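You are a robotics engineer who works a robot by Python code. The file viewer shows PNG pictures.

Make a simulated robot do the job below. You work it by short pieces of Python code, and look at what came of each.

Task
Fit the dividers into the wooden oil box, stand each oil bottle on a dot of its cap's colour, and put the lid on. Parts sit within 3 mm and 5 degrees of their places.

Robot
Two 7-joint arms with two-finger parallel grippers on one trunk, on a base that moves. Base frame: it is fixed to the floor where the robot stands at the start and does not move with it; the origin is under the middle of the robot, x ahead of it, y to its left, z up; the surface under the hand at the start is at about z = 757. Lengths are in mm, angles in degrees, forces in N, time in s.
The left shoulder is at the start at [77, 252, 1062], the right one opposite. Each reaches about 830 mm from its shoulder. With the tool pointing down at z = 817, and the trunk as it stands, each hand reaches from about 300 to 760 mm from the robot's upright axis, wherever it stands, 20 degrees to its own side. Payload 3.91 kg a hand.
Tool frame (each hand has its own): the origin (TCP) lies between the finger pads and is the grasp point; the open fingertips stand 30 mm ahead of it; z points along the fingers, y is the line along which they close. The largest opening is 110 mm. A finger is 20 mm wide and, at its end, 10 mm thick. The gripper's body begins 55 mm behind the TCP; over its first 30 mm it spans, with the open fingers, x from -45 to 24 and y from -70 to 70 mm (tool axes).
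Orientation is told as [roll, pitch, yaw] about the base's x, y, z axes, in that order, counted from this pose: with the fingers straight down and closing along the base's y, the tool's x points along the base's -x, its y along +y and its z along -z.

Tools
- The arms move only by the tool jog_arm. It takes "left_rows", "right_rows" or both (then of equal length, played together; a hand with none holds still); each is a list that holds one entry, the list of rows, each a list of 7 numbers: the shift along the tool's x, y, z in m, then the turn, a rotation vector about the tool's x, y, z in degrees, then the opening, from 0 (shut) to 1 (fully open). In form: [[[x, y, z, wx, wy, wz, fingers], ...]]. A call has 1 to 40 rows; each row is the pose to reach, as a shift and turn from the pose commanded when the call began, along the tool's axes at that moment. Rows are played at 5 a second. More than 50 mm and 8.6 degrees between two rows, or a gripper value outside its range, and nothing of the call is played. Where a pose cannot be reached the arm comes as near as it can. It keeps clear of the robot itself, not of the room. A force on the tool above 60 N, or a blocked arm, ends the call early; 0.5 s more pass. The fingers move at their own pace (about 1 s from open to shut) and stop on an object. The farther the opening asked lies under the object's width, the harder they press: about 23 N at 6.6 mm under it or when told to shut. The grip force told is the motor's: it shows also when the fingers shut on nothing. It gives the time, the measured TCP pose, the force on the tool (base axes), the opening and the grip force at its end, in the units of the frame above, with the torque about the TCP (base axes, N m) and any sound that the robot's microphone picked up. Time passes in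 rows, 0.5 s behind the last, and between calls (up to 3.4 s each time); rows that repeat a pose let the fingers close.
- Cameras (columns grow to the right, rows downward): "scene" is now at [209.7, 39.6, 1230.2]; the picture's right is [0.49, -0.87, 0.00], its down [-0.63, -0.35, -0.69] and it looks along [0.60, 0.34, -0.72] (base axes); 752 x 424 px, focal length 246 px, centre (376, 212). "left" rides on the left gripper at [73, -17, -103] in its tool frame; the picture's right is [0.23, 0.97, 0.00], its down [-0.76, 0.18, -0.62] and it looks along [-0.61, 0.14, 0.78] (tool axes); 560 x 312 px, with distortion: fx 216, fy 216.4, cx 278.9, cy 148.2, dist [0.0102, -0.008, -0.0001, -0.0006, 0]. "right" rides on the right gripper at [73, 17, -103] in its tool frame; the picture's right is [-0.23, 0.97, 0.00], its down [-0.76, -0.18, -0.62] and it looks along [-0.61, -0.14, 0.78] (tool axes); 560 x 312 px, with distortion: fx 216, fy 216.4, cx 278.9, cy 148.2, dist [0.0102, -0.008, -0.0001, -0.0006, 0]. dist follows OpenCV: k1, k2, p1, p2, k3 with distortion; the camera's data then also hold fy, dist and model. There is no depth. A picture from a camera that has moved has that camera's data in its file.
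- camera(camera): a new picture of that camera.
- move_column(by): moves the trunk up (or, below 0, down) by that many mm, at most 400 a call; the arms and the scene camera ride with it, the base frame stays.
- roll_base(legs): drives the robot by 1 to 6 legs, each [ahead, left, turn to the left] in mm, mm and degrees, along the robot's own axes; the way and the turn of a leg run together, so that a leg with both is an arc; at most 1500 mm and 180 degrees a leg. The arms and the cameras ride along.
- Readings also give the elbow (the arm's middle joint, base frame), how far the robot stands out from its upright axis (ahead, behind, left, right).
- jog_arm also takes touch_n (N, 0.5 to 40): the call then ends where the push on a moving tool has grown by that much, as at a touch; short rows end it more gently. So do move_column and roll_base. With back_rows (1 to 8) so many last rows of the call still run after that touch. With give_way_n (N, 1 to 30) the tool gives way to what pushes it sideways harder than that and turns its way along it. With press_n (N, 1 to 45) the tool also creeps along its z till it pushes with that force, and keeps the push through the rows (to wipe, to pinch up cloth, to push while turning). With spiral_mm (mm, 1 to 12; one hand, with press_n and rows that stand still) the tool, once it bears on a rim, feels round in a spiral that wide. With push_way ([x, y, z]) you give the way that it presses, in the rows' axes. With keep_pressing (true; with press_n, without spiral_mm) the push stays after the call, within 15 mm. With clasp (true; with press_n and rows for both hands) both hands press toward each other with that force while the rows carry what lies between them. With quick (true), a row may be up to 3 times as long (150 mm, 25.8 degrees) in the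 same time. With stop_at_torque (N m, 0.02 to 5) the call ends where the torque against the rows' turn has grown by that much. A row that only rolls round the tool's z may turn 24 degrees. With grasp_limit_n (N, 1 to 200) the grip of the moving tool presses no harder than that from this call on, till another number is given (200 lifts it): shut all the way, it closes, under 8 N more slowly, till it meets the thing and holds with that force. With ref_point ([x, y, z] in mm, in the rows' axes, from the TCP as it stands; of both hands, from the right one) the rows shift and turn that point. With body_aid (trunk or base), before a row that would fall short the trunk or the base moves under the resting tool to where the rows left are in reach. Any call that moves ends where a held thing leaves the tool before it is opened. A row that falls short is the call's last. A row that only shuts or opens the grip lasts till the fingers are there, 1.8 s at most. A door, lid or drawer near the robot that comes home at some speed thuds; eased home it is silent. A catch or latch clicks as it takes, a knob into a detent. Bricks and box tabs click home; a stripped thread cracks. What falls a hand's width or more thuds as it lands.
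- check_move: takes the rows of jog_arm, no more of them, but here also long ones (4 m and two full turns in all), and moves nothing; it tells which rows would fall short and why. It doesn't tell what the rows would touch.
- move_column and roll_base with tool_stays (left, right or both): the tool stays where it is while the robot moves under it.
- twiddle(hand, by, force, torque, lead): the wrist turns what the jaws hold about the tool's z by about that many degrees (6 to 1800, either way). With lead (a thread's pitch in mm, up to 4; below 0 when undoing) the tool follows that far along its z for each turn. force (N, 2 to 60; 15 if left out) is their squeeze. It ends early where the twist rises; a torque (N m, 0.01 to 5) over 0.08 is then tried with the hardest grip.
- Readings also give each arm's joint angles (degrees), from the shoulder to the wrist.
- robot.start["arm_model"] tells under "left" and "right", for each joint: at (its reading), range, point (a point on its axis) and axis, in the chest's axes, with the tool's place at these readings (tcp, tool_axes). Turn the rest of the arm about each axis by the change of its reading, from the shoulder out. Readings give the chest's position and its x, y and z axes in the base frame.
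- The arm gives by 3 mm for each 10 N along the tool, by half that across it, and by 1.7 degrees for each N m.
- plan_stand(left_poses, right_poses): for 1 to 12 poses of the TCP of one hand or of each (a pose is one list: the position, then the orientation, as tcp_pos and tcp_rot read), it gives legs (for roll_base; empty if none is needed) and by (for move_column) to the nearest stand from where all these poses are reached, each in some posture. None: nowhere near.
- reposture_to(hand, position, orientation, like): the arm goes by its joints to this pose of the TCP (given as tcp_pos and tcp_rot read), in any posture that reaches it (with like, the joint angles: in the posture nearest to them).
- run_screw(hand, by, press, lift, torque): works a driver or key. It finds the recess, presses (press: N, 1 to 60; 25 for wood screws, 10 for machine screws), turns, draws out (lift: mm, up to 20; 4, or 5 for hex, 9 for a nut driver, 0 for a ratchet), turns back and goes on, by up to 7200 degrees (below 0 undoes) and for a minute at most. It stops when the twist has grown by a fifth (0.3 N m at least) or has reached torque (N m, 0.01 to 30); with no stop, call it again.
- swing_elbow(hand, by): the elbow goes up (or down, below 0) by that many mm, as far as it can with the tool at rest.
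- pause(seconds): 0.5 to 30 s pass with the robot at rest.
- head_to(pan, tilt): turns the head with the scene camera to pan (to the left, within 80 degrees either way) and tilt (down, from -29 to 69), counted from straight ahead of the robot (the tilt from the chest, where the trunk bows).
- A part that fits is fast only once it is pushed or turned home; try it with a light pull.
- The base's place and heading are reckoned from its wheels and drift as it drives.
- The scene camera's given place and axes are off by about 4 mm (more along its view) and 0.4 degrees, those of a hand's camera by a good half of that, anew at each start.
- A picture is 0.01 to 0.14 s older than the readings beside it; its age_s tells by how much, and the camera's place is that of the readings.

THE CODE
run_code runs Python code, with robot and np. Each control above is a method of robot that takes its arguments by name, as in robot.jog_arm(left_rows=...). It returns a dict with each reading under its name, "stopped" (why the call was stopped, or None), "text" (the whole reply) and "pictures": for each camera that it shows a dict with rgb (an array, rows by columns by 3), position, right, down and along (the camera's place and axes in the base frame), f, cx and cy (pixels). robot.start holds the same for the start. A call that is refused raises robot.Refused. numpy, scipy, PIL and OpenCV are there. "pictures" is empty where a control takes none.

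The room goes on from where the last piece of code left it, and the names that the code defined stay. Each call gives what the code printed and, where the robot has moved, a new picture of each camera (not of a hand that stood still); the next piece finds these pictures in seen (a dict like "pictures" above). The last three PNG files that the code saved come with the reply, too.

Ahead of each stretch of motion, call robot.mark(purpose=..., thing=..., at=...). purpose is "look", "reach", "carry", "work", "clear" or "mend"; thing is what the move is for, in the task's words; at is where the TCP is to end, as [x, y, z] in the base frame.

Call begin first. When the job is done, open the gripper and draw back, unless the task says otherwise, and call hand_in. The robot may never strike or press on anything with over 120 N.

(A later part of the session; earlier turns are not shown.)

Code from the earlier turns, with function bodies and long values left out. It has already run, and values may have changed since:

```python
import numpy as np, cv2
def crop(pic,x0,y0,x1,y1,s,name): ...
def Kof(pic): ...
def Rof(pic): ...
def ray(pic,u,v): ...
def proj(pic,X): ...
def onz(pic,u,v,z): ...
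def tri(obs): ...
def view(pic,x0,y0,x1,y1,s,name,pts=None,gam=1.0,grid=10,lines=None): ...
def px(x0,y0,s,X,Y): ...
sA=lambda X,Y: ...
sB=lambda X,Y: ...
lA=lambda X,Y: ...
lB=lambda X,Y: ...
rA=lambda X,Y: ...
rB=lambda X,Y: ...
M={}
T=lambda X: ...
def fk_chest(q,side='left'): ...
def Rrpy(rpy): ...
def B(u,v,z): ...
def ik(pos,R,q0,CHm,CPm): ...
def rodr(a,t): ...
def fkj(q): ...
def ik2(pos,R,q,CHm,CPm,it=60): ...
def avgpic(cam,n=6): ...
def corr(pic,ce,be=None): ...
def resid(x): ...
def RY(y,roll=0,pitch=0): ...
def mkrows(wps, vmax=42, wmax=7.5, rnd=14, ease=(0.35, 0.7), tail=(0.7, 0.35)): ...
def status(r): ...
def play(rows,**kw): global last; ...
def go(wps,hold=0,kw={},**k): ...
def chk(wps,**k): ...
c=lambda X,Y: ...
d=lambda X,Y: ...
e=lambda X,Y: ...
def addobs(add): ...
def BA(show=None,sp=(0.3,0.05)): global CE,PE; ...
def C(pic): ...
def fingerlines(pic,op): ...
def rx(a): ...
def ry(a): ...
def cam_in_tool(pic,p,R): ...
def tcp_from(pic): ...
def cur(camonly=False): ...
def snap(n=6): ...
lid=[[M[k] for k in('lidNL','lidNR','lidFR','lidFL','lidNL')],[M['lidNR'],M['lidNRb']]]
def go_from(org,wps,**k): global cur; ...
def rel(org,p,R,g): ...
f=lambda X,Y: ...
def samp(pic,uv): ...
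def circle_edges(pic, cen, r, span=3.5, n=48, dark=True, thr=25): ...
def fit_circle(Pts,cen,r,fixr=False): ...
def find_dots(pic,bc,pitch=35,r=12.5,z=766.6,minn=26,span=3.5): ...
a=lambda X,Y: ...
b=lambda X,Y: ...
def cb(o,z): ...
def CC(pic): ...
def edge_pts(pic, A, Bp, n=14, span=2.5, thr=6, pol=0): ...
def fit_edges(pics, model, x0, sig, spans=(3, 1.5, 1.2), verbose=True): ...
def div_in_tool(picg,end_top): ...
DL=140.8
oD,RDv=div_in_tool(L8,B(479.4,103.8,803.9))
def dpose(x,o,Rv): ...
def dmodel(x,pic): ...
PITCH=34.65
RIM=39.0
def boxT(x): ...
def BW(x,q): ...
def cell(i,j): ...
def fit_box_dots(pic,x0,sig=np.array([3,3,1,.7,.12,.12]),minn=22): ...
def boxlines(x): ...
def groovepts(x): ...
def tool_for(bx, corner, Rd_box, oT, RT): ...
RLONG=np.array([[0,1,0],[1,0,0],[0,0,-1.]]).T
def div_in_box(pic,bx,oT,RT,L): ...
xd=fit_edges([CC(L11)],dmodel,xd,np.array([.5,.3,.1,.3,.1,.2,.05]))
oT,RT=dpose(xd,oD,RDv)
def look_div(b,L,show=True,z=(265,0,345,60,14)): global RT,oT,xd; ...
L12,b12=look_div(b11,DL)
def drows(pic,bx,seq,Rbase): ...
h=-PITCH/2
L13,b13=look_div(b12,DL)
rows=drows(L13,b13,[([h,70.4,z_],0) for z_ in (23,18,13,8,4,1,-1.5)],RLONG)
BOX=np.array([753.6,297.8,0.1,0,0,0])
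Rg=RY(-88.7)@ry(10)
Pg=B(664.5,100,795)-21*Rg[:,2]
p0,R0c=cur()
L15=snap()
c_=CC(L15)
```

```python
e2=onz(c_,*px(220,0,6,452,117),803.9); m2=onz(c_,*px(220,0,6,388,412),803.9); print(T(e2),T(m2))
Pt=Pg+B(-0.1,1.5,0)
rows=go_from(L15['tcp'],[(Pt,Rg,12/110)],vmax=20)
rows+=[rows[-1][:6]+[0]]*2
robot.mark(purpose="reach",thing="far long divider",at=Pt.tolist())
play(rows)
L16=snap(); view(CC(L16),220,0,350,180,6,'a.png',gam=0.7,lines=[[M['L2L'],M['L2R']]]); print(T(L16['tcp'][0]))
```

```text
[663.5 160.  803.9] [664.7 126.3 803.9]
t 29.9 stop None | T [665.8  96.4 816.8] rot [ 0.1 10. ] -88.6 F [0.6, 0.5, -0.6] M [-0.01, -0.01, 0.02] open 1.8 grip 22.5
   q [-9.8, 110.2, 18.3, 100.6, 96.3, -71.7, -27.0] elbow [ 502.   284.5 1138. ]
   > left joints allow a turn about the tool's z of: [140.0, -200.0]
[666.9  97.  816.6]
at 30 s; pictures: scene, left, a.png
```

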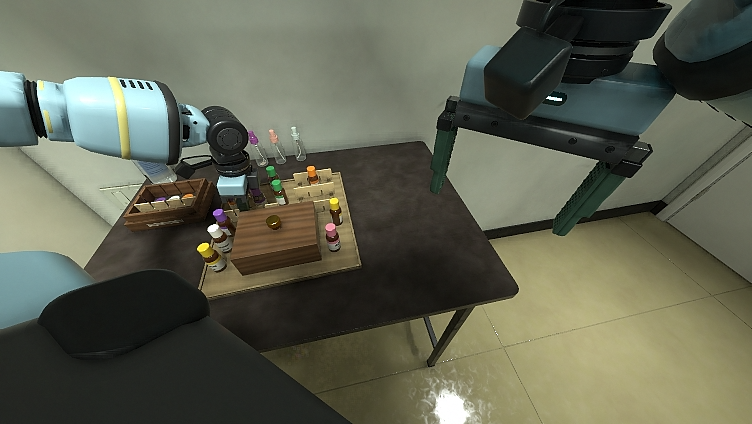

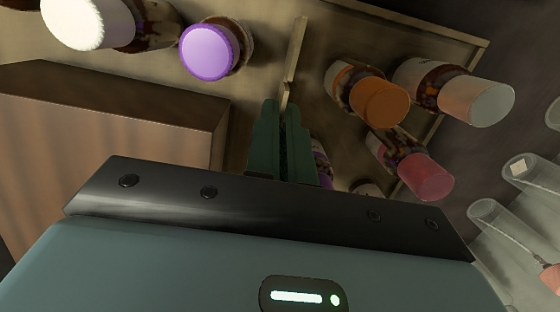

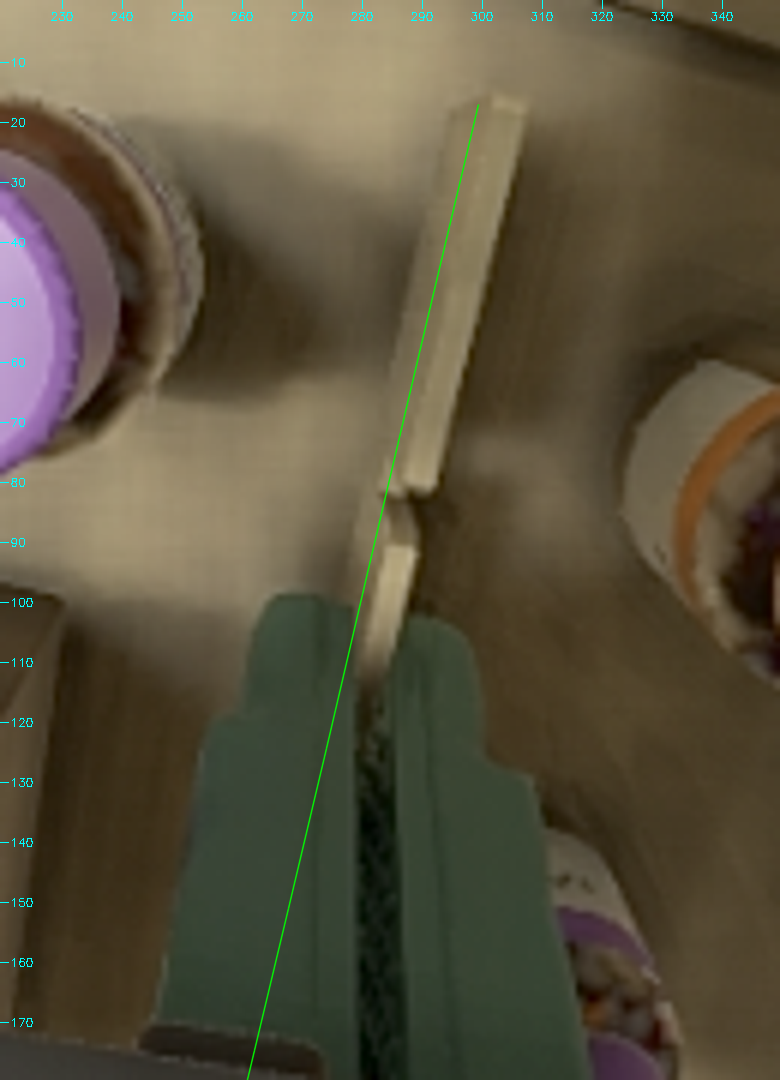

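```python
def grab_model(picg,uv_end,ztop=803.9):
    global oD,RDv,xd,oT,RT
    p,R=picg['tcp']; zt=ztop+(p[2]-cur()[0][2])*0.5
    oD,RDv=div_in_tool(picg,onz(CC(picg),*uv_end,zt)); xd=np.array([0,.5,0,0,0,0,3.0]); oT,RT=dpose(xd,oD,RDv); print(oD)
grab_model(L16,px(220,0,6,511,95))
h=PITCH/2
pt_,Rt_=tool_for(BOX,[h,69.6,RIM+6],RLONG@ry(-1.6),oT,RT)
p0,R0c=cur()
wps=[(np.r_[p0[:2],910],R0c,0),(B(765,290,908),Rt_,0),(pt_+[0,0,22],Rt_,0),(pt_,Rt_,0)]
chk(wps,rnd=9)
robot.mark(purpose="carry",thing="far long divider",at=(pt_-[0,0,45]).tolist())
go(wps,rnd=9,tail=(0.7,0.4,0.2))
pic=snap(); xd=fit_edges([CC(pic)],dmodel,xd,np.array([2,1,.5,1,.2,.5,.05]))
L17,b17=look_div(BOX,DL)
view(CC(L17),265,5,330,110,10,'b.png',gam=0.8,lines=[s_[:2] for s_ in dmodel(xd,L17)])
```

```text
[59.55438245  0.         23.50275047]
11 every row is in reach
t 32.8 stop None | T [770.4 306.5 862.6] rot [-0.1  8.8] -90.0 F [-0.2, 0.4, -0.9] M [-0.01, -0.01, -0.01] open 1.8 grip 23.1
   q [7.9, 96.7, 11.5, 65.0, 92.7, -83.8, -71.2] elbow [ 467.1  341.7 1094.5]
   > left joints allow a turn about the tool's z of: [100.0, -240.0]
n 56 med 0.05 x [-0.11  0.47  0.01  0.23  0.04 -0.04  3.  ] sd [0.06 0.08 0.49 0.1  0.18 0.12 0.04]
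dots 7 rms 0.18 [753.67 298.46  -0.11   0.01   0.     0.  ]
n 56 med 0.04 x [-0.11  0.47  0.02  0.24  0.05 -0.04  2.99] sd [0.05 0.04 0.1  0.09 0.1  0.11 0.04]
near bottom [15.88 69.79 44.78] far bottom [ 16.22 -70.98  47.65] near top [16.05 70.56 82.37]
at 33 s; pictures: scene, left, a.png, b.png
```

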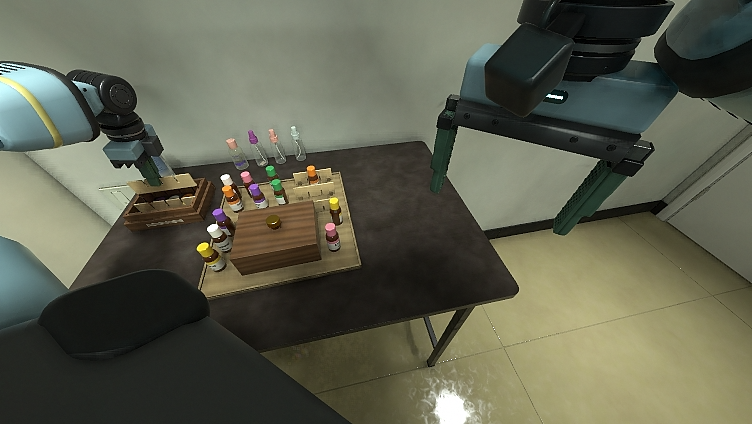

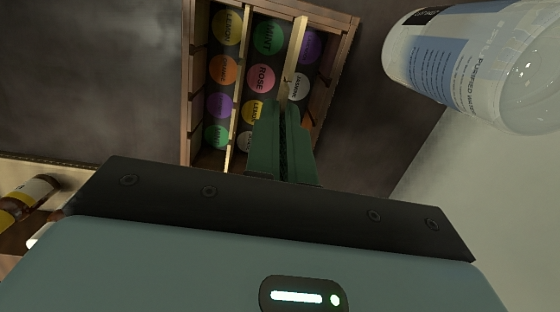

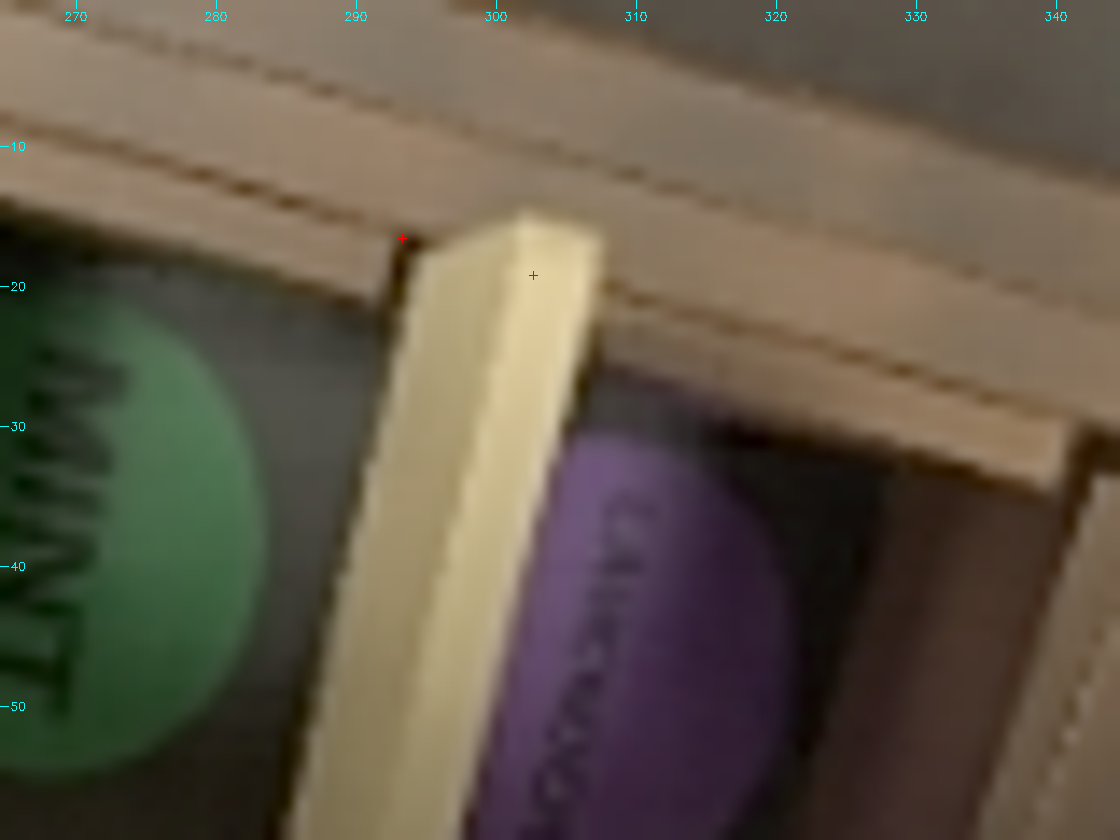

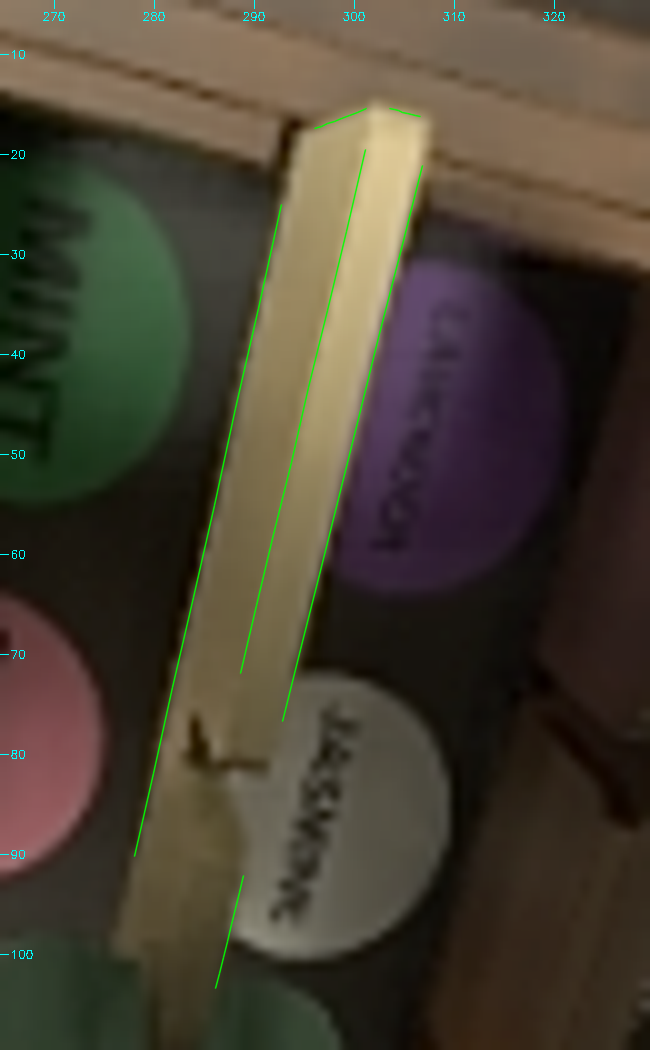

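```python
rows=drows(L17,b17,[([h,69.7,42.5],-1.6),([h,69.7,39.5],-1.8),([h,69.7,36.5],-1.8)],RLONG)
play(rows,touch_n=3)
L18,b18=look_div(b17,DL)
```

```text
t 33.7 stop None | T [772.2 305.9 854.8] rot [0.  7.9] -90.2 F [-0.5, -0.1, 0.4] M [0.02, 0.03, 0.03] open 1.8 grip 23.1
   q [4.7, 97.4, 12.1, 63.8, 95.3, -81.4, -72.2] elbow [ 471.4  335.1 1093.2]
   > left joints allow a turn about the tool's z of: [100.0, -240.0]
dots 5 rms 0.3 [755.47 299.14  -0.09  -0.49   0.01  -0.  ]
n 54 med 0.04 x [-0.11  0.44  0.02  0.25  0.07 -0.05  3.  ] sd [0.05 0.04 0.1  0.1  0.1  0.1  0.04]
near bottom [17.89 68.83 35.34] far bottom [ 18.11 -71.88  40.3 ] near top [17.99 70.16 72.92]
at 34 s; pictures: scene, left, a.png
```

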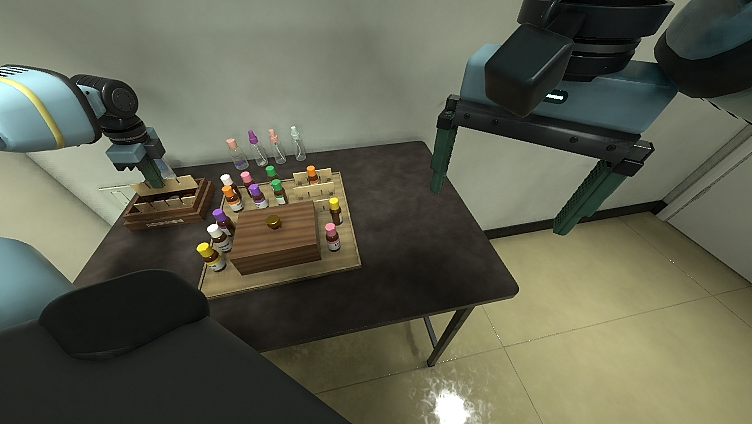

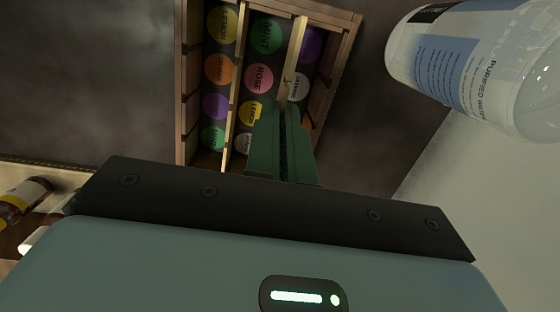

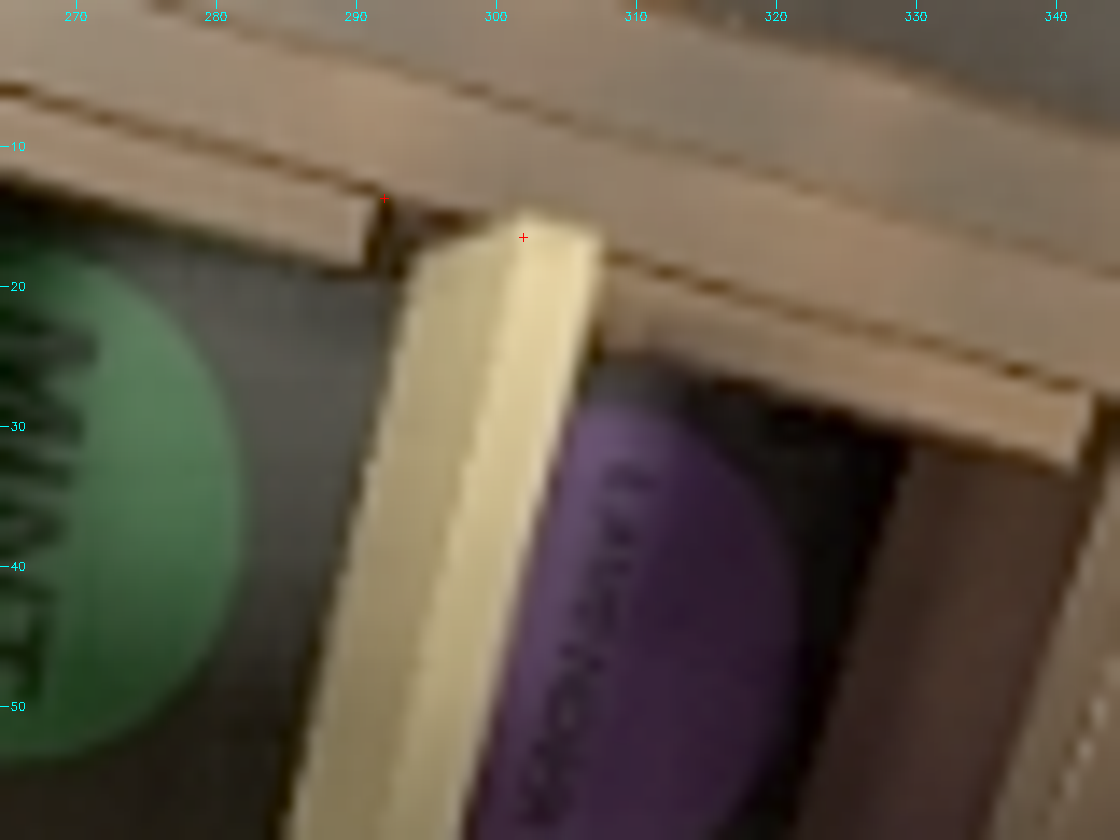

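```python
rows=drows(L18,b18,[([h,70.1,35.6],-2.0),([h,70.9,35.6],-1.8),([h,70.9,35.2],-1.0),([h,70.8,34.5],-0.2),([h,70.7,32],0),([h,70.6,28],0)]+[([h,70.5,z_],0) for z_ in (23,18,13,8,4,1,-1.5)],RLONG)
play(rows,touch_n=6)
L19,b19=look_div(b18,DL)
```

```text
t 36.8 stop None | T [770.4 306.3 816.3] rot [0.6 9.8] -89.9 F [0.0, 0.0, -0.5] M [0.01, -0.03, 0.02] open 1.8 grip 22.9
   q [-3.7, 98.7, 12.1, 64.7, 97.6, -74.2, -70.2] elbow [ 478.8  332.5 1092.2]
   > left joints allow a turn about the tool's z of: [100.0, -240.0]
dots 7 rms 0.36 [754.11 299.35   0.3   -1.09  -0.     0.  ]
n 59 med 0.05 x [-0.06  0.46  0.01  0.19  0.09 -0.07  3.02] sd [0.06 0.04 0.1  0.09 0.1  0.1  0.04]
near bottom [17.98 69.6   0.36] far bottom [ 17.44 -71.2    1.21] near top [17.76 69.82 37.96]
at 37 s; pictures: scene, left, a.png
```

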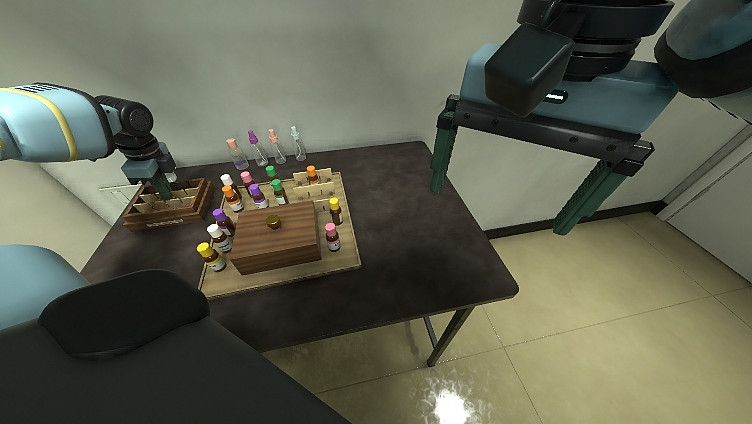

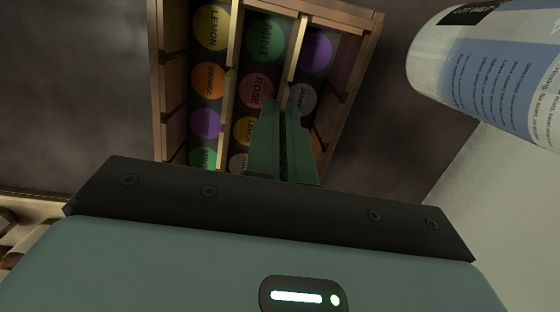

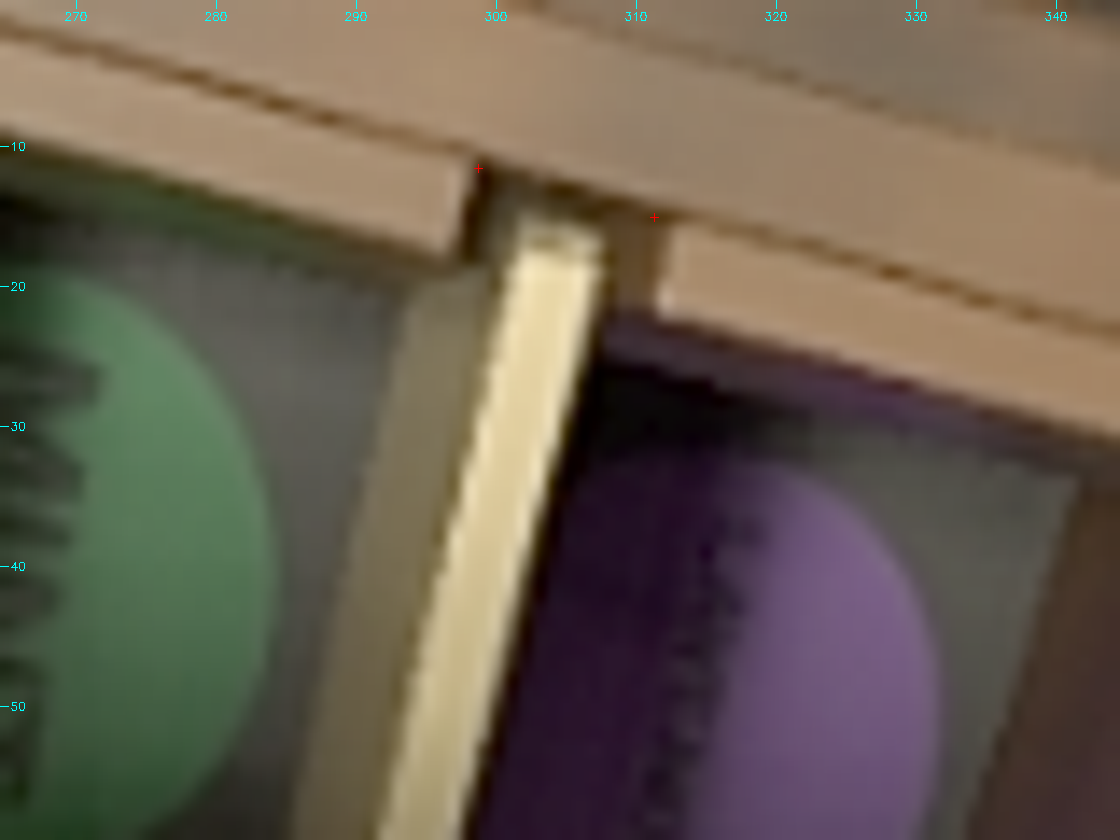

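```python
BOX=np.array([754.0,298.3,0.1,0,0,0])
robot.mark(purpose="clear",thing="far long divider",at=(cur()[0]+[0,0,45]).tolist())
play([[0,0,0.0005,0,0,0,10/110]]*2)
Rg=RY(-88.3)@ry(10); Pg=B(652.5,-74,795.5)-21.5*Rg[:,2]
p0,R0c=cur()
wps=[(p0+[0,0,45],R0c,10/110),(B(755,250,895),Rg,10/110),(Pg+[0,0,80],Rg,10/110),(Pg+[0,0,55],Rg,10/110)]
chk(wps,rnd=10)
robot.mark(purpose="reach",thing="first short divider",at=Pg.tolist())
go(wps,rnd=10)
L20=snap(); c_=CC(L20)
view(c_,200,0,380,180,6,'a.png',gam=0.7,lines=[[M['S1R'],B(651,-19.5,803.9)],[M['S2L'],M['S2R']]]+lid); print(T(Pg))
```

```text
t 37.6 stop None | T [769.1 304.6 816.7] rot [0.6 9.7] -89.9 F [0.1, 0.5, -0.6] M [0.0, 0.01, -0.01] open 9.9 grip 0.0
   q [-4.0, 98.7, 12.1, 64.7, 97.7, -74.0, -70.2] elbow [ 477.   331.6 1094. ]
   > left joints allow a turn about the tool's z of: [100.0, -240.0]
14 every row is in reach
t 40.8 stop None | T [650.1 -78.7 870.6] rot [-0.2 10.3] -88.5 F [-0.3, -0.4, -0.2] M [-0.03, 0.0, 0.01] open 9.9 grip 0.1
   q [-23.3, 135.8, 35.5, 90.6, 113.4, -73.2, -17.6] elbow [ 528.6  143.2 1185.1]
   > left joints allow a turn about the tool's z of: [150.0, -190.0]
[652.6 -77.7 816.7]
at 41 s; pictures: scene, left, a.png
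```

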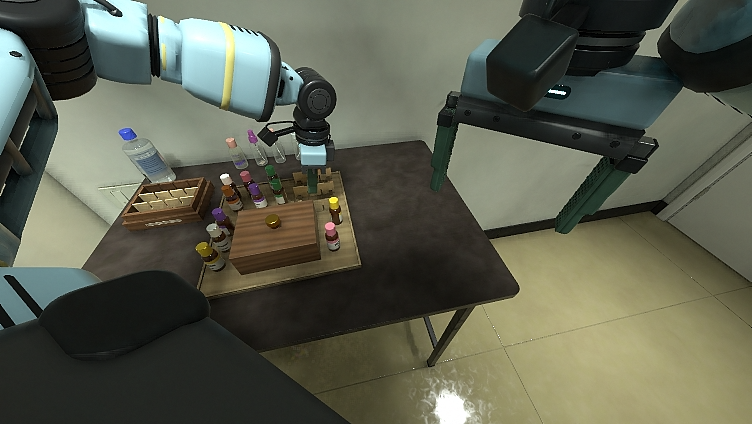

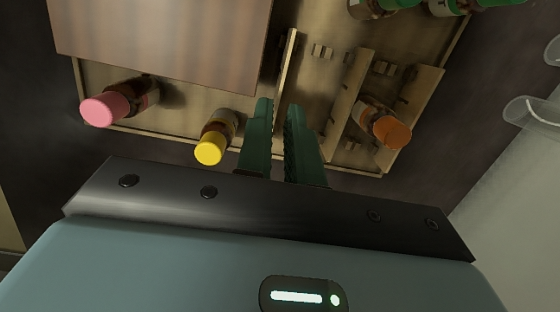

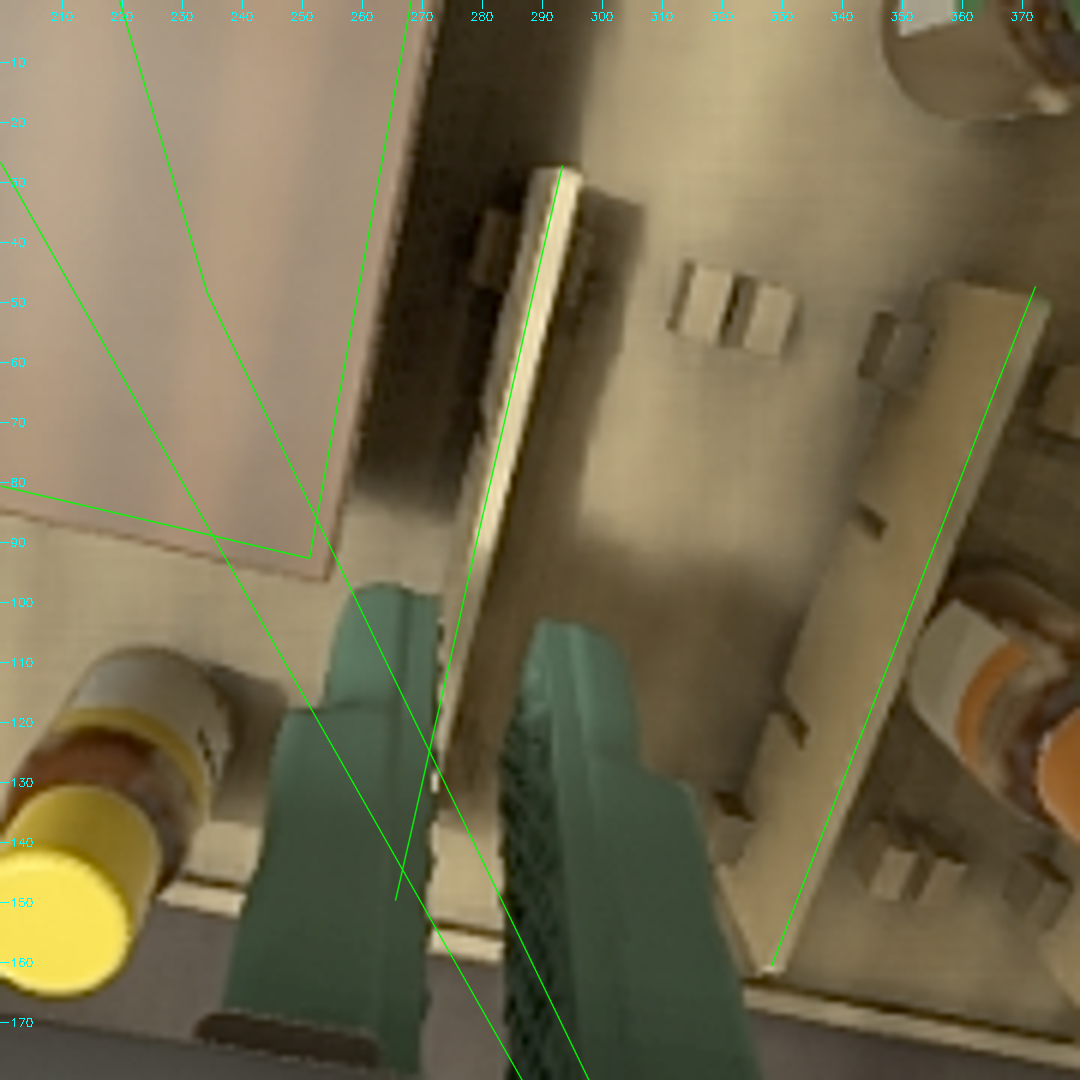

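```python
f=lambda X,Y:px(200,0,6,X,Y)
print('lid corner',T(onz(c_,*f(329,580),827)),'edge',T(onz(c_,*f(447,0),827)))
print('S1',T(onz(c_,*f(569,170),803.9)),T(onz(c_,*f(486,535),803.9)),T(onz(c_,*f(447,720),803.9)))
print('S2',T(onz(c_,*f(1041,298),803.9)),T(onz(c_,*f(772,973),803.9)))
print('tcp',T(L20['tcp'][0]))
def smodel(x,pic):
    o=B(x[0],x[1],803.9); R=RY(x[2]); W=lambda q:o+R@np.array(q,float); h=1.5
    return [(W([-2,h,0]),W([-85,h,0]),24),(W([-2,-h,0]),W([-55,-h,0]),16),(W([0,-h+.7,0]),W([0,h-.7,0]),4)]
xs=fit_edges([c_],smodel,[651.7,-19.7,-88.3],np.array([2,2,1]))
```

```text
lid corner [633.7 -70.1 827. ] edge [633.5  -9.3 827. ]
S1 [652.  -19.8 803.9] [653.4 -65.1 803.9] [654.8 -92.8 803.9]
S2 [715.7 -18.2 803.9] [ 718.4 -123.4  803.9]
tcp [651.7 -77.8 870.9]
n 47 med 0.06 x [652.14 -19.83 -88.58] sd [0.07 0.09 0.11]
at 41 s; pictures: none, as the robot has not moved
```

```python
Rg=RY(-88.6)@ry(10); Pt=B(653.4-0.3,-75,797)-23*Rg[:,2]; zt=Rg[:,2]
robot.mark(purpose="reach",thing="first short divider",at=Pt.tolist())
play(go_from(L20['tcp'],[(Pt-21*zt,Rg,10/110)],vmax=16))
L21=snap(); c_=CC(L21)
xs=fit_edges([c_],smodel,xs,np.array([2,2,.3])); print(T(L21['tcp'][0]),T(Pt-21*zt))
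view(c_,220,0,350,180,6,'a.png',gam=0.7,lines=[s_[:2] for s_ in smodel(xs,c_)])
```

```text
t 42.0 stop None | T [653.2 -80.9 838.2] rot [-0.2 10.3] -88.6 F [0.5, 0.2, 0.5] M [-0.05, 0.01, 0.01] open 9.9 grip 0.1
   q [-27.4, 136.8, 35.2, 89.4, 112.3, -69.7, -17.1] elbow [ 535.3  131.8 1170.5]
   > left joints allow a turn about the tool's z of: [150.0, -190.0]
n 40 med 0.07 x [651.6  -19.3  -88.65] sd [0.06 0.08 0.11]
[652.6 -80.5 838.4] [653.3 -82.6 840.3]
at 42 s; pictures: scene, left, a.png
```

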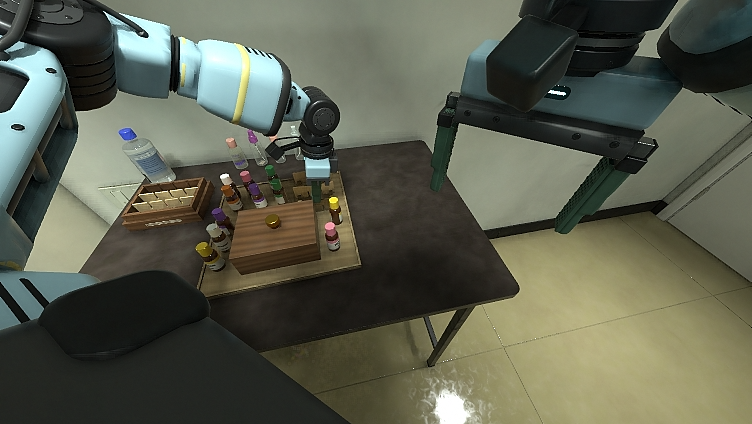

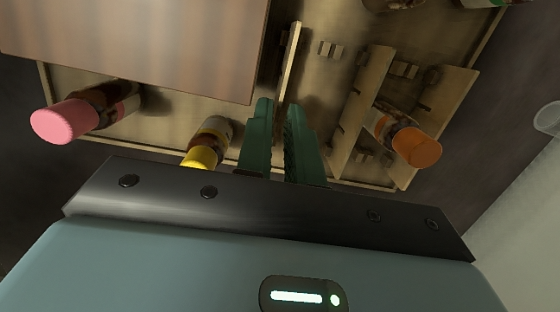

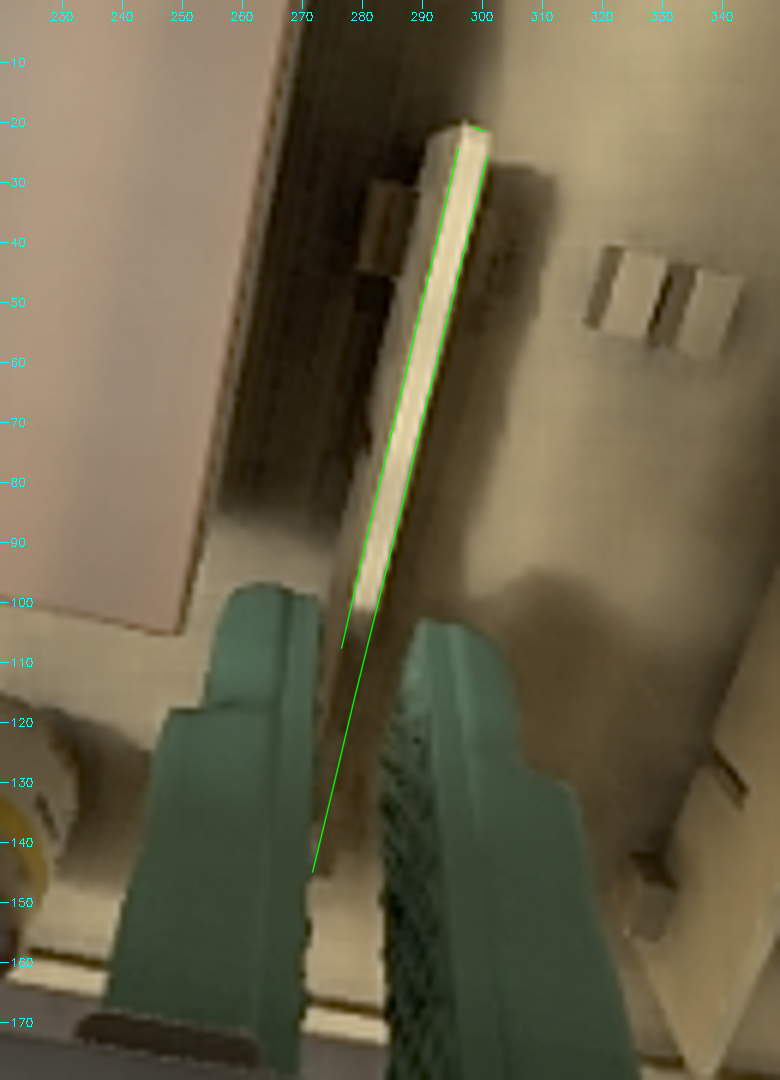

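```python
def grasp_pose(xs,dist,depth=14,pitch=10):
    R=RY(xs[2]); Rg=R@ry(pitch); c0=B(xs[0],xs[1],803.9)+R@[-dist,-0.5,depth/2]
    return c0-(30-depth/2)*Rg[:,2],Rg
Pt,Rg=grasp_pose(xs,55.3); zt=Rg[:,2]; print(T(Pt))
rows=[rel(L21['tcp'],Pt-d_*zt,Rg,g/110) for d_,g in [(15,10),(10,9),(7.5,4.5),(6,4.5),(3,4.5),(0,4.5)]]
r=play(rows,touch_n=4)
if r['stopped'] is None:
    play([[0,0,0,0,0,0,0]]*1)
L22=snap(); view(CC(L22),220,0,350,180,6,'a.png',gam=0.7); print(T(L22['tcp'][0]))
```

```text
[652.5 -78.6 819.6]
t 43.7 stop None | T [651.3 -79.1 820.3] rot [0.1 9.7] -88.9 F [-0.3, -0.4, 0.9] M [0.02, -0.01, 0.01] open 3.8 grip 0.1
   q [-29.1, 136.4, 34.8, 89.9, 110.8, -67.0, -16.8] elbow [ 537.5  132.  1161.7]
   > left joints allow a turn about the tool's z of: [150.0, -190.0]
t 44.0 stop None | T [651.3 -79.2 820.3] rot [0.2 9.7] -88.9 F [0.6, 0.8, 0.0] M [0.01, -0.02, -0.02] open 2.2 grip 22.6
   q [-29.1, 136.5, 34.8, 89.9, 110.8, -67.0, -16.8] elbow [ 537.5  132.  1161.7]
   > left joints allow a turn about the tool's z of: [150.0, -190.0]
[652.8 -77.8 821. ]
at 44 s; pictures: scene, left, a.png
```

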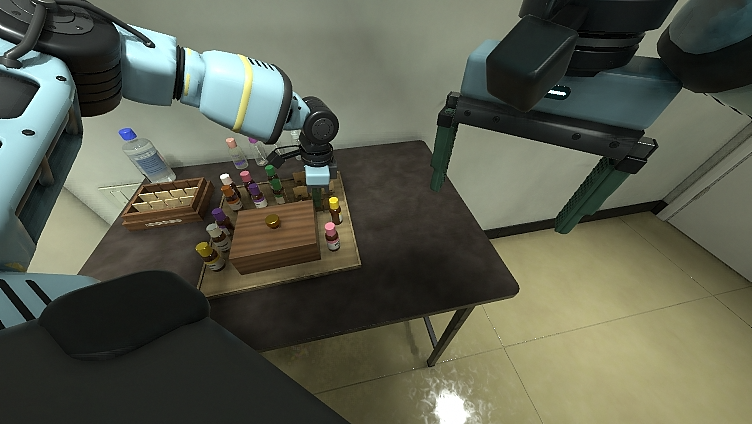

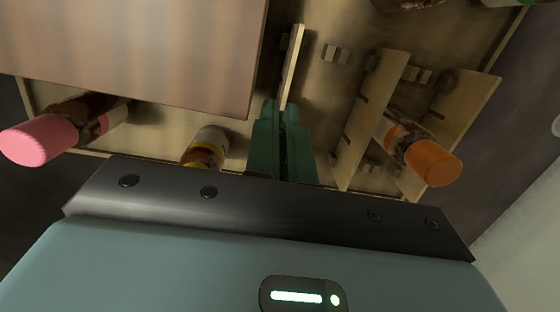

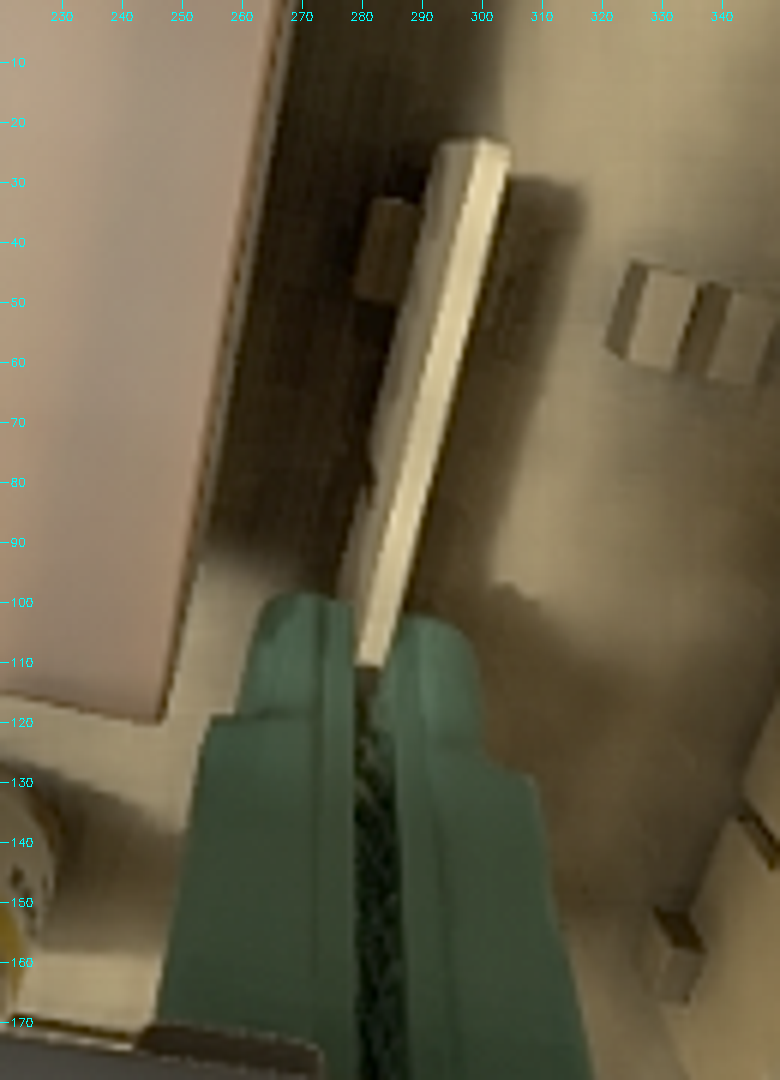

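```python
DS=105.1
grab_model(L22,px(220,0,6,495,139))
RSH=np.array([[-1,0,0],[0,1,0],[0,0,-1.]]).T
h=PITCH
pt_,Rt_=tool_for(BOX,[-52.0,h,RIM+7],RSH@ry(-2),oT,RT)
p0,R0c=cur()
wps=[(np.r_[p0[:2],914],R0c,0),(B(748,315,910),Rt_,0),(pt_+[0,0,20],Rt_,0),(pt_,Rt_,0)]
t=robot.check_move(left_rows=[mkrows(wps+[(pt_-[0,0,47],Rt_@ry(2),0)],rnd=9)])['text']; print(t)
if 'every row' in t:
    robot.mark(purpose="carry",thing="first short divider",at=(pt_-[0,0,46]).tolist())
    go(wps,rnd=9,tail=(0.7,0.4,0.2))
    pic=snap(); xd=fit_edges([CC(pic)],dmodel,xd,np.array([2,1,.5,1,.2,.5,.05]))
    L23,b23=look_div(BOX,DS)
    view(CC(L23),200,0,400,180,6,'b.png',gam=0.7,lines=[s_[:2] for s_ in dmodel(xd,L23)],pts=groovepts(b23))
```

```text
[55.75934655  0.         26.6801616 ]
every row is in reach
t 48.0 stop None | T [758.5 333.4 869.1] rot [-0.1  7.7] 0.4 F [0.0, 0.5, -0.1] M [-0.04, 0.02, 0.02] open 2.1 grip 22.5
   q [0.0, 99.4, 13.8, 51.2, 109.0, -88.4, 5.1] elbow [ 478.4  331.1 1098.6]
   > left joints allow a turn about the tool's z of: [170.0, -170.0]
n 58 med 0.05 x [-0.24  0.54 -0.01  0.35  0.02 -0.09  3.  ] sd [0.06 0.08 0.49 0.11 0.16 0.12 0.04]
dots 8 rms 0.26 [752.33 300.35   0.22   0.21  -0.01  -0.01]
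n 58 med 0.06 x [-0.23  0.54 -0.01  0.35  0.02 -0.09  3.01] sd [0.05 0.05 0.1  0.1  0.09 0.1  0.04]
near bottom [-52.68  33.17  46.25] far bottom [52.36 33.59 49.52] near top [-53.86  33.47  83.83]
at 48 s; pictures: scene, left, a.png, b.png
```

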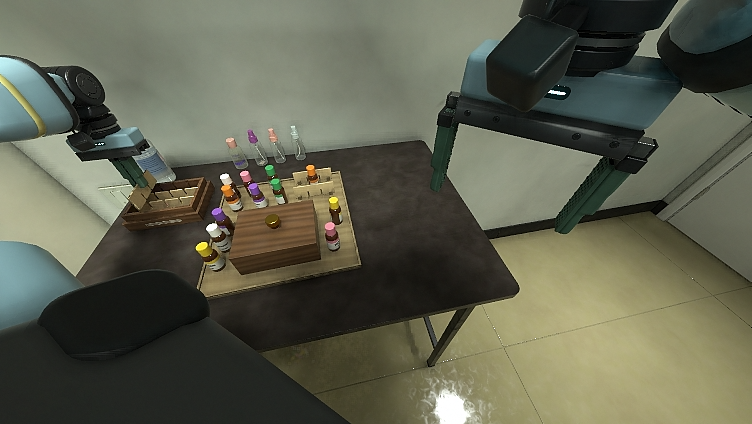

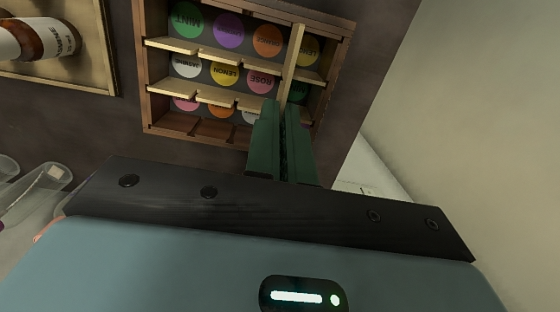

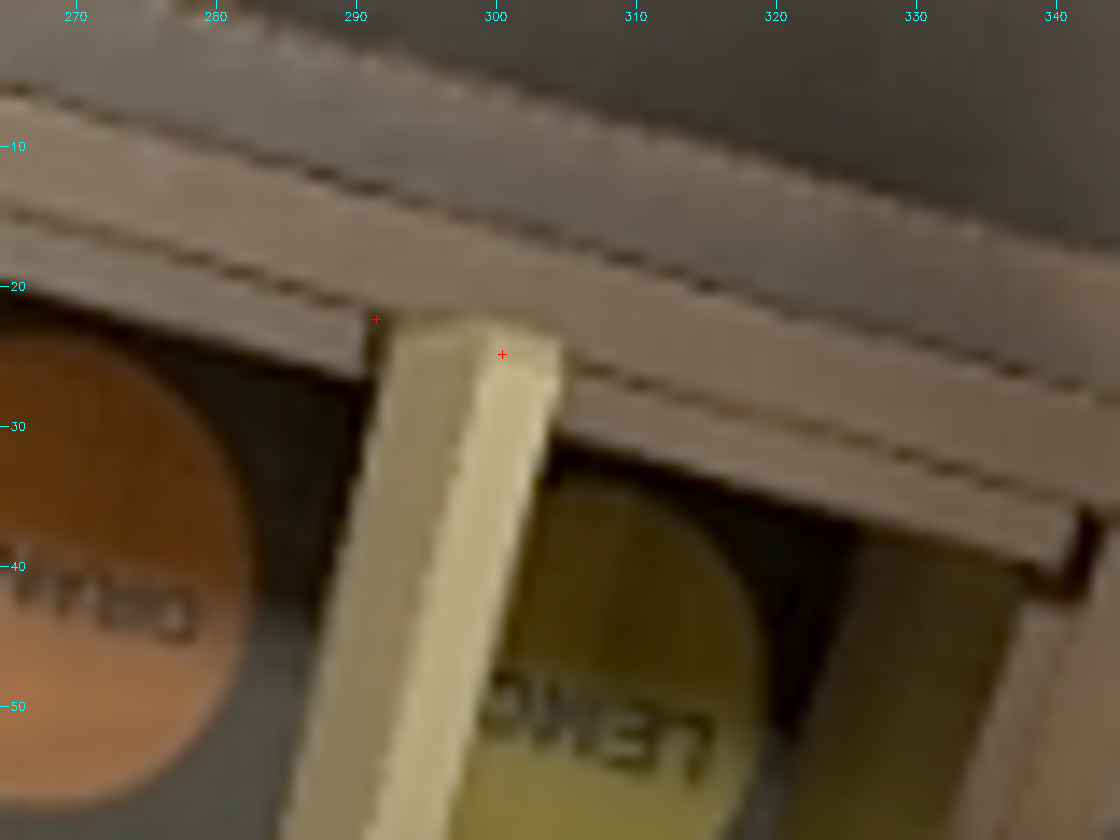

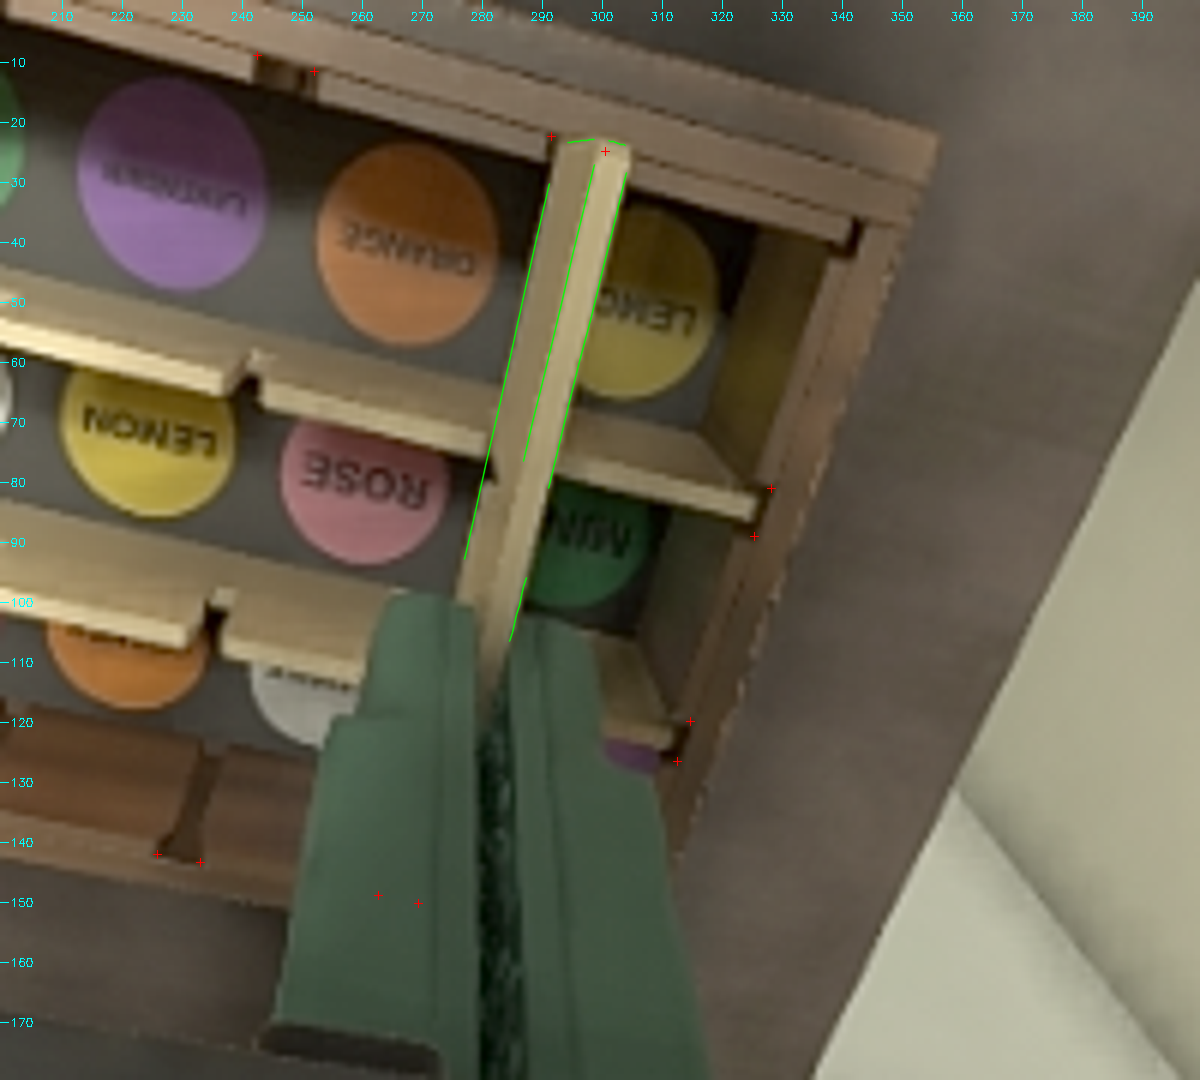

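```python
h=PITCH-0.15
rows=drows(L23,b23,[([-52.0,h,43],-2),([-52.0,h,39.5],-2.2),([-52.0,h,36.7],-2.2)],RSH)
play(rows,touch_n=3)
L24,b24=look_div(b23,DS)
```

```text
t 49.1 stop None | T [757.8 333.1 859.8] rot [0.3 7.1] 0.1 F [0.3, 1.6, 0.4] M [0.11, 0.04, -0.05] open 2.1 grip 23.3
   q [0.2, 98.6, 13.5, 52.4, 107.9, -87.0, 5.5] elbow [ 476.9  336.8 1093.7]
   > left joints allow a turn about the tool's z of: [170.0, -170.0]
dots 6 rms 0.2 [753.24 300.14   0.21   0.06  -0.01  -0.01]
n 59 med 0.07 x [-0.27  0.62 -0.01  0.27  0.05 -0.02  3.01] sd [0.06 0.05 0.1  0.11 0.11 0.11 0.04]
near bottom [-52.07  33.75  36.87] far bottom [52.95 33.22 41.04] near top [-53.56  33.7   74.44]
at 49 s; pictures: scene, left, a.png
```

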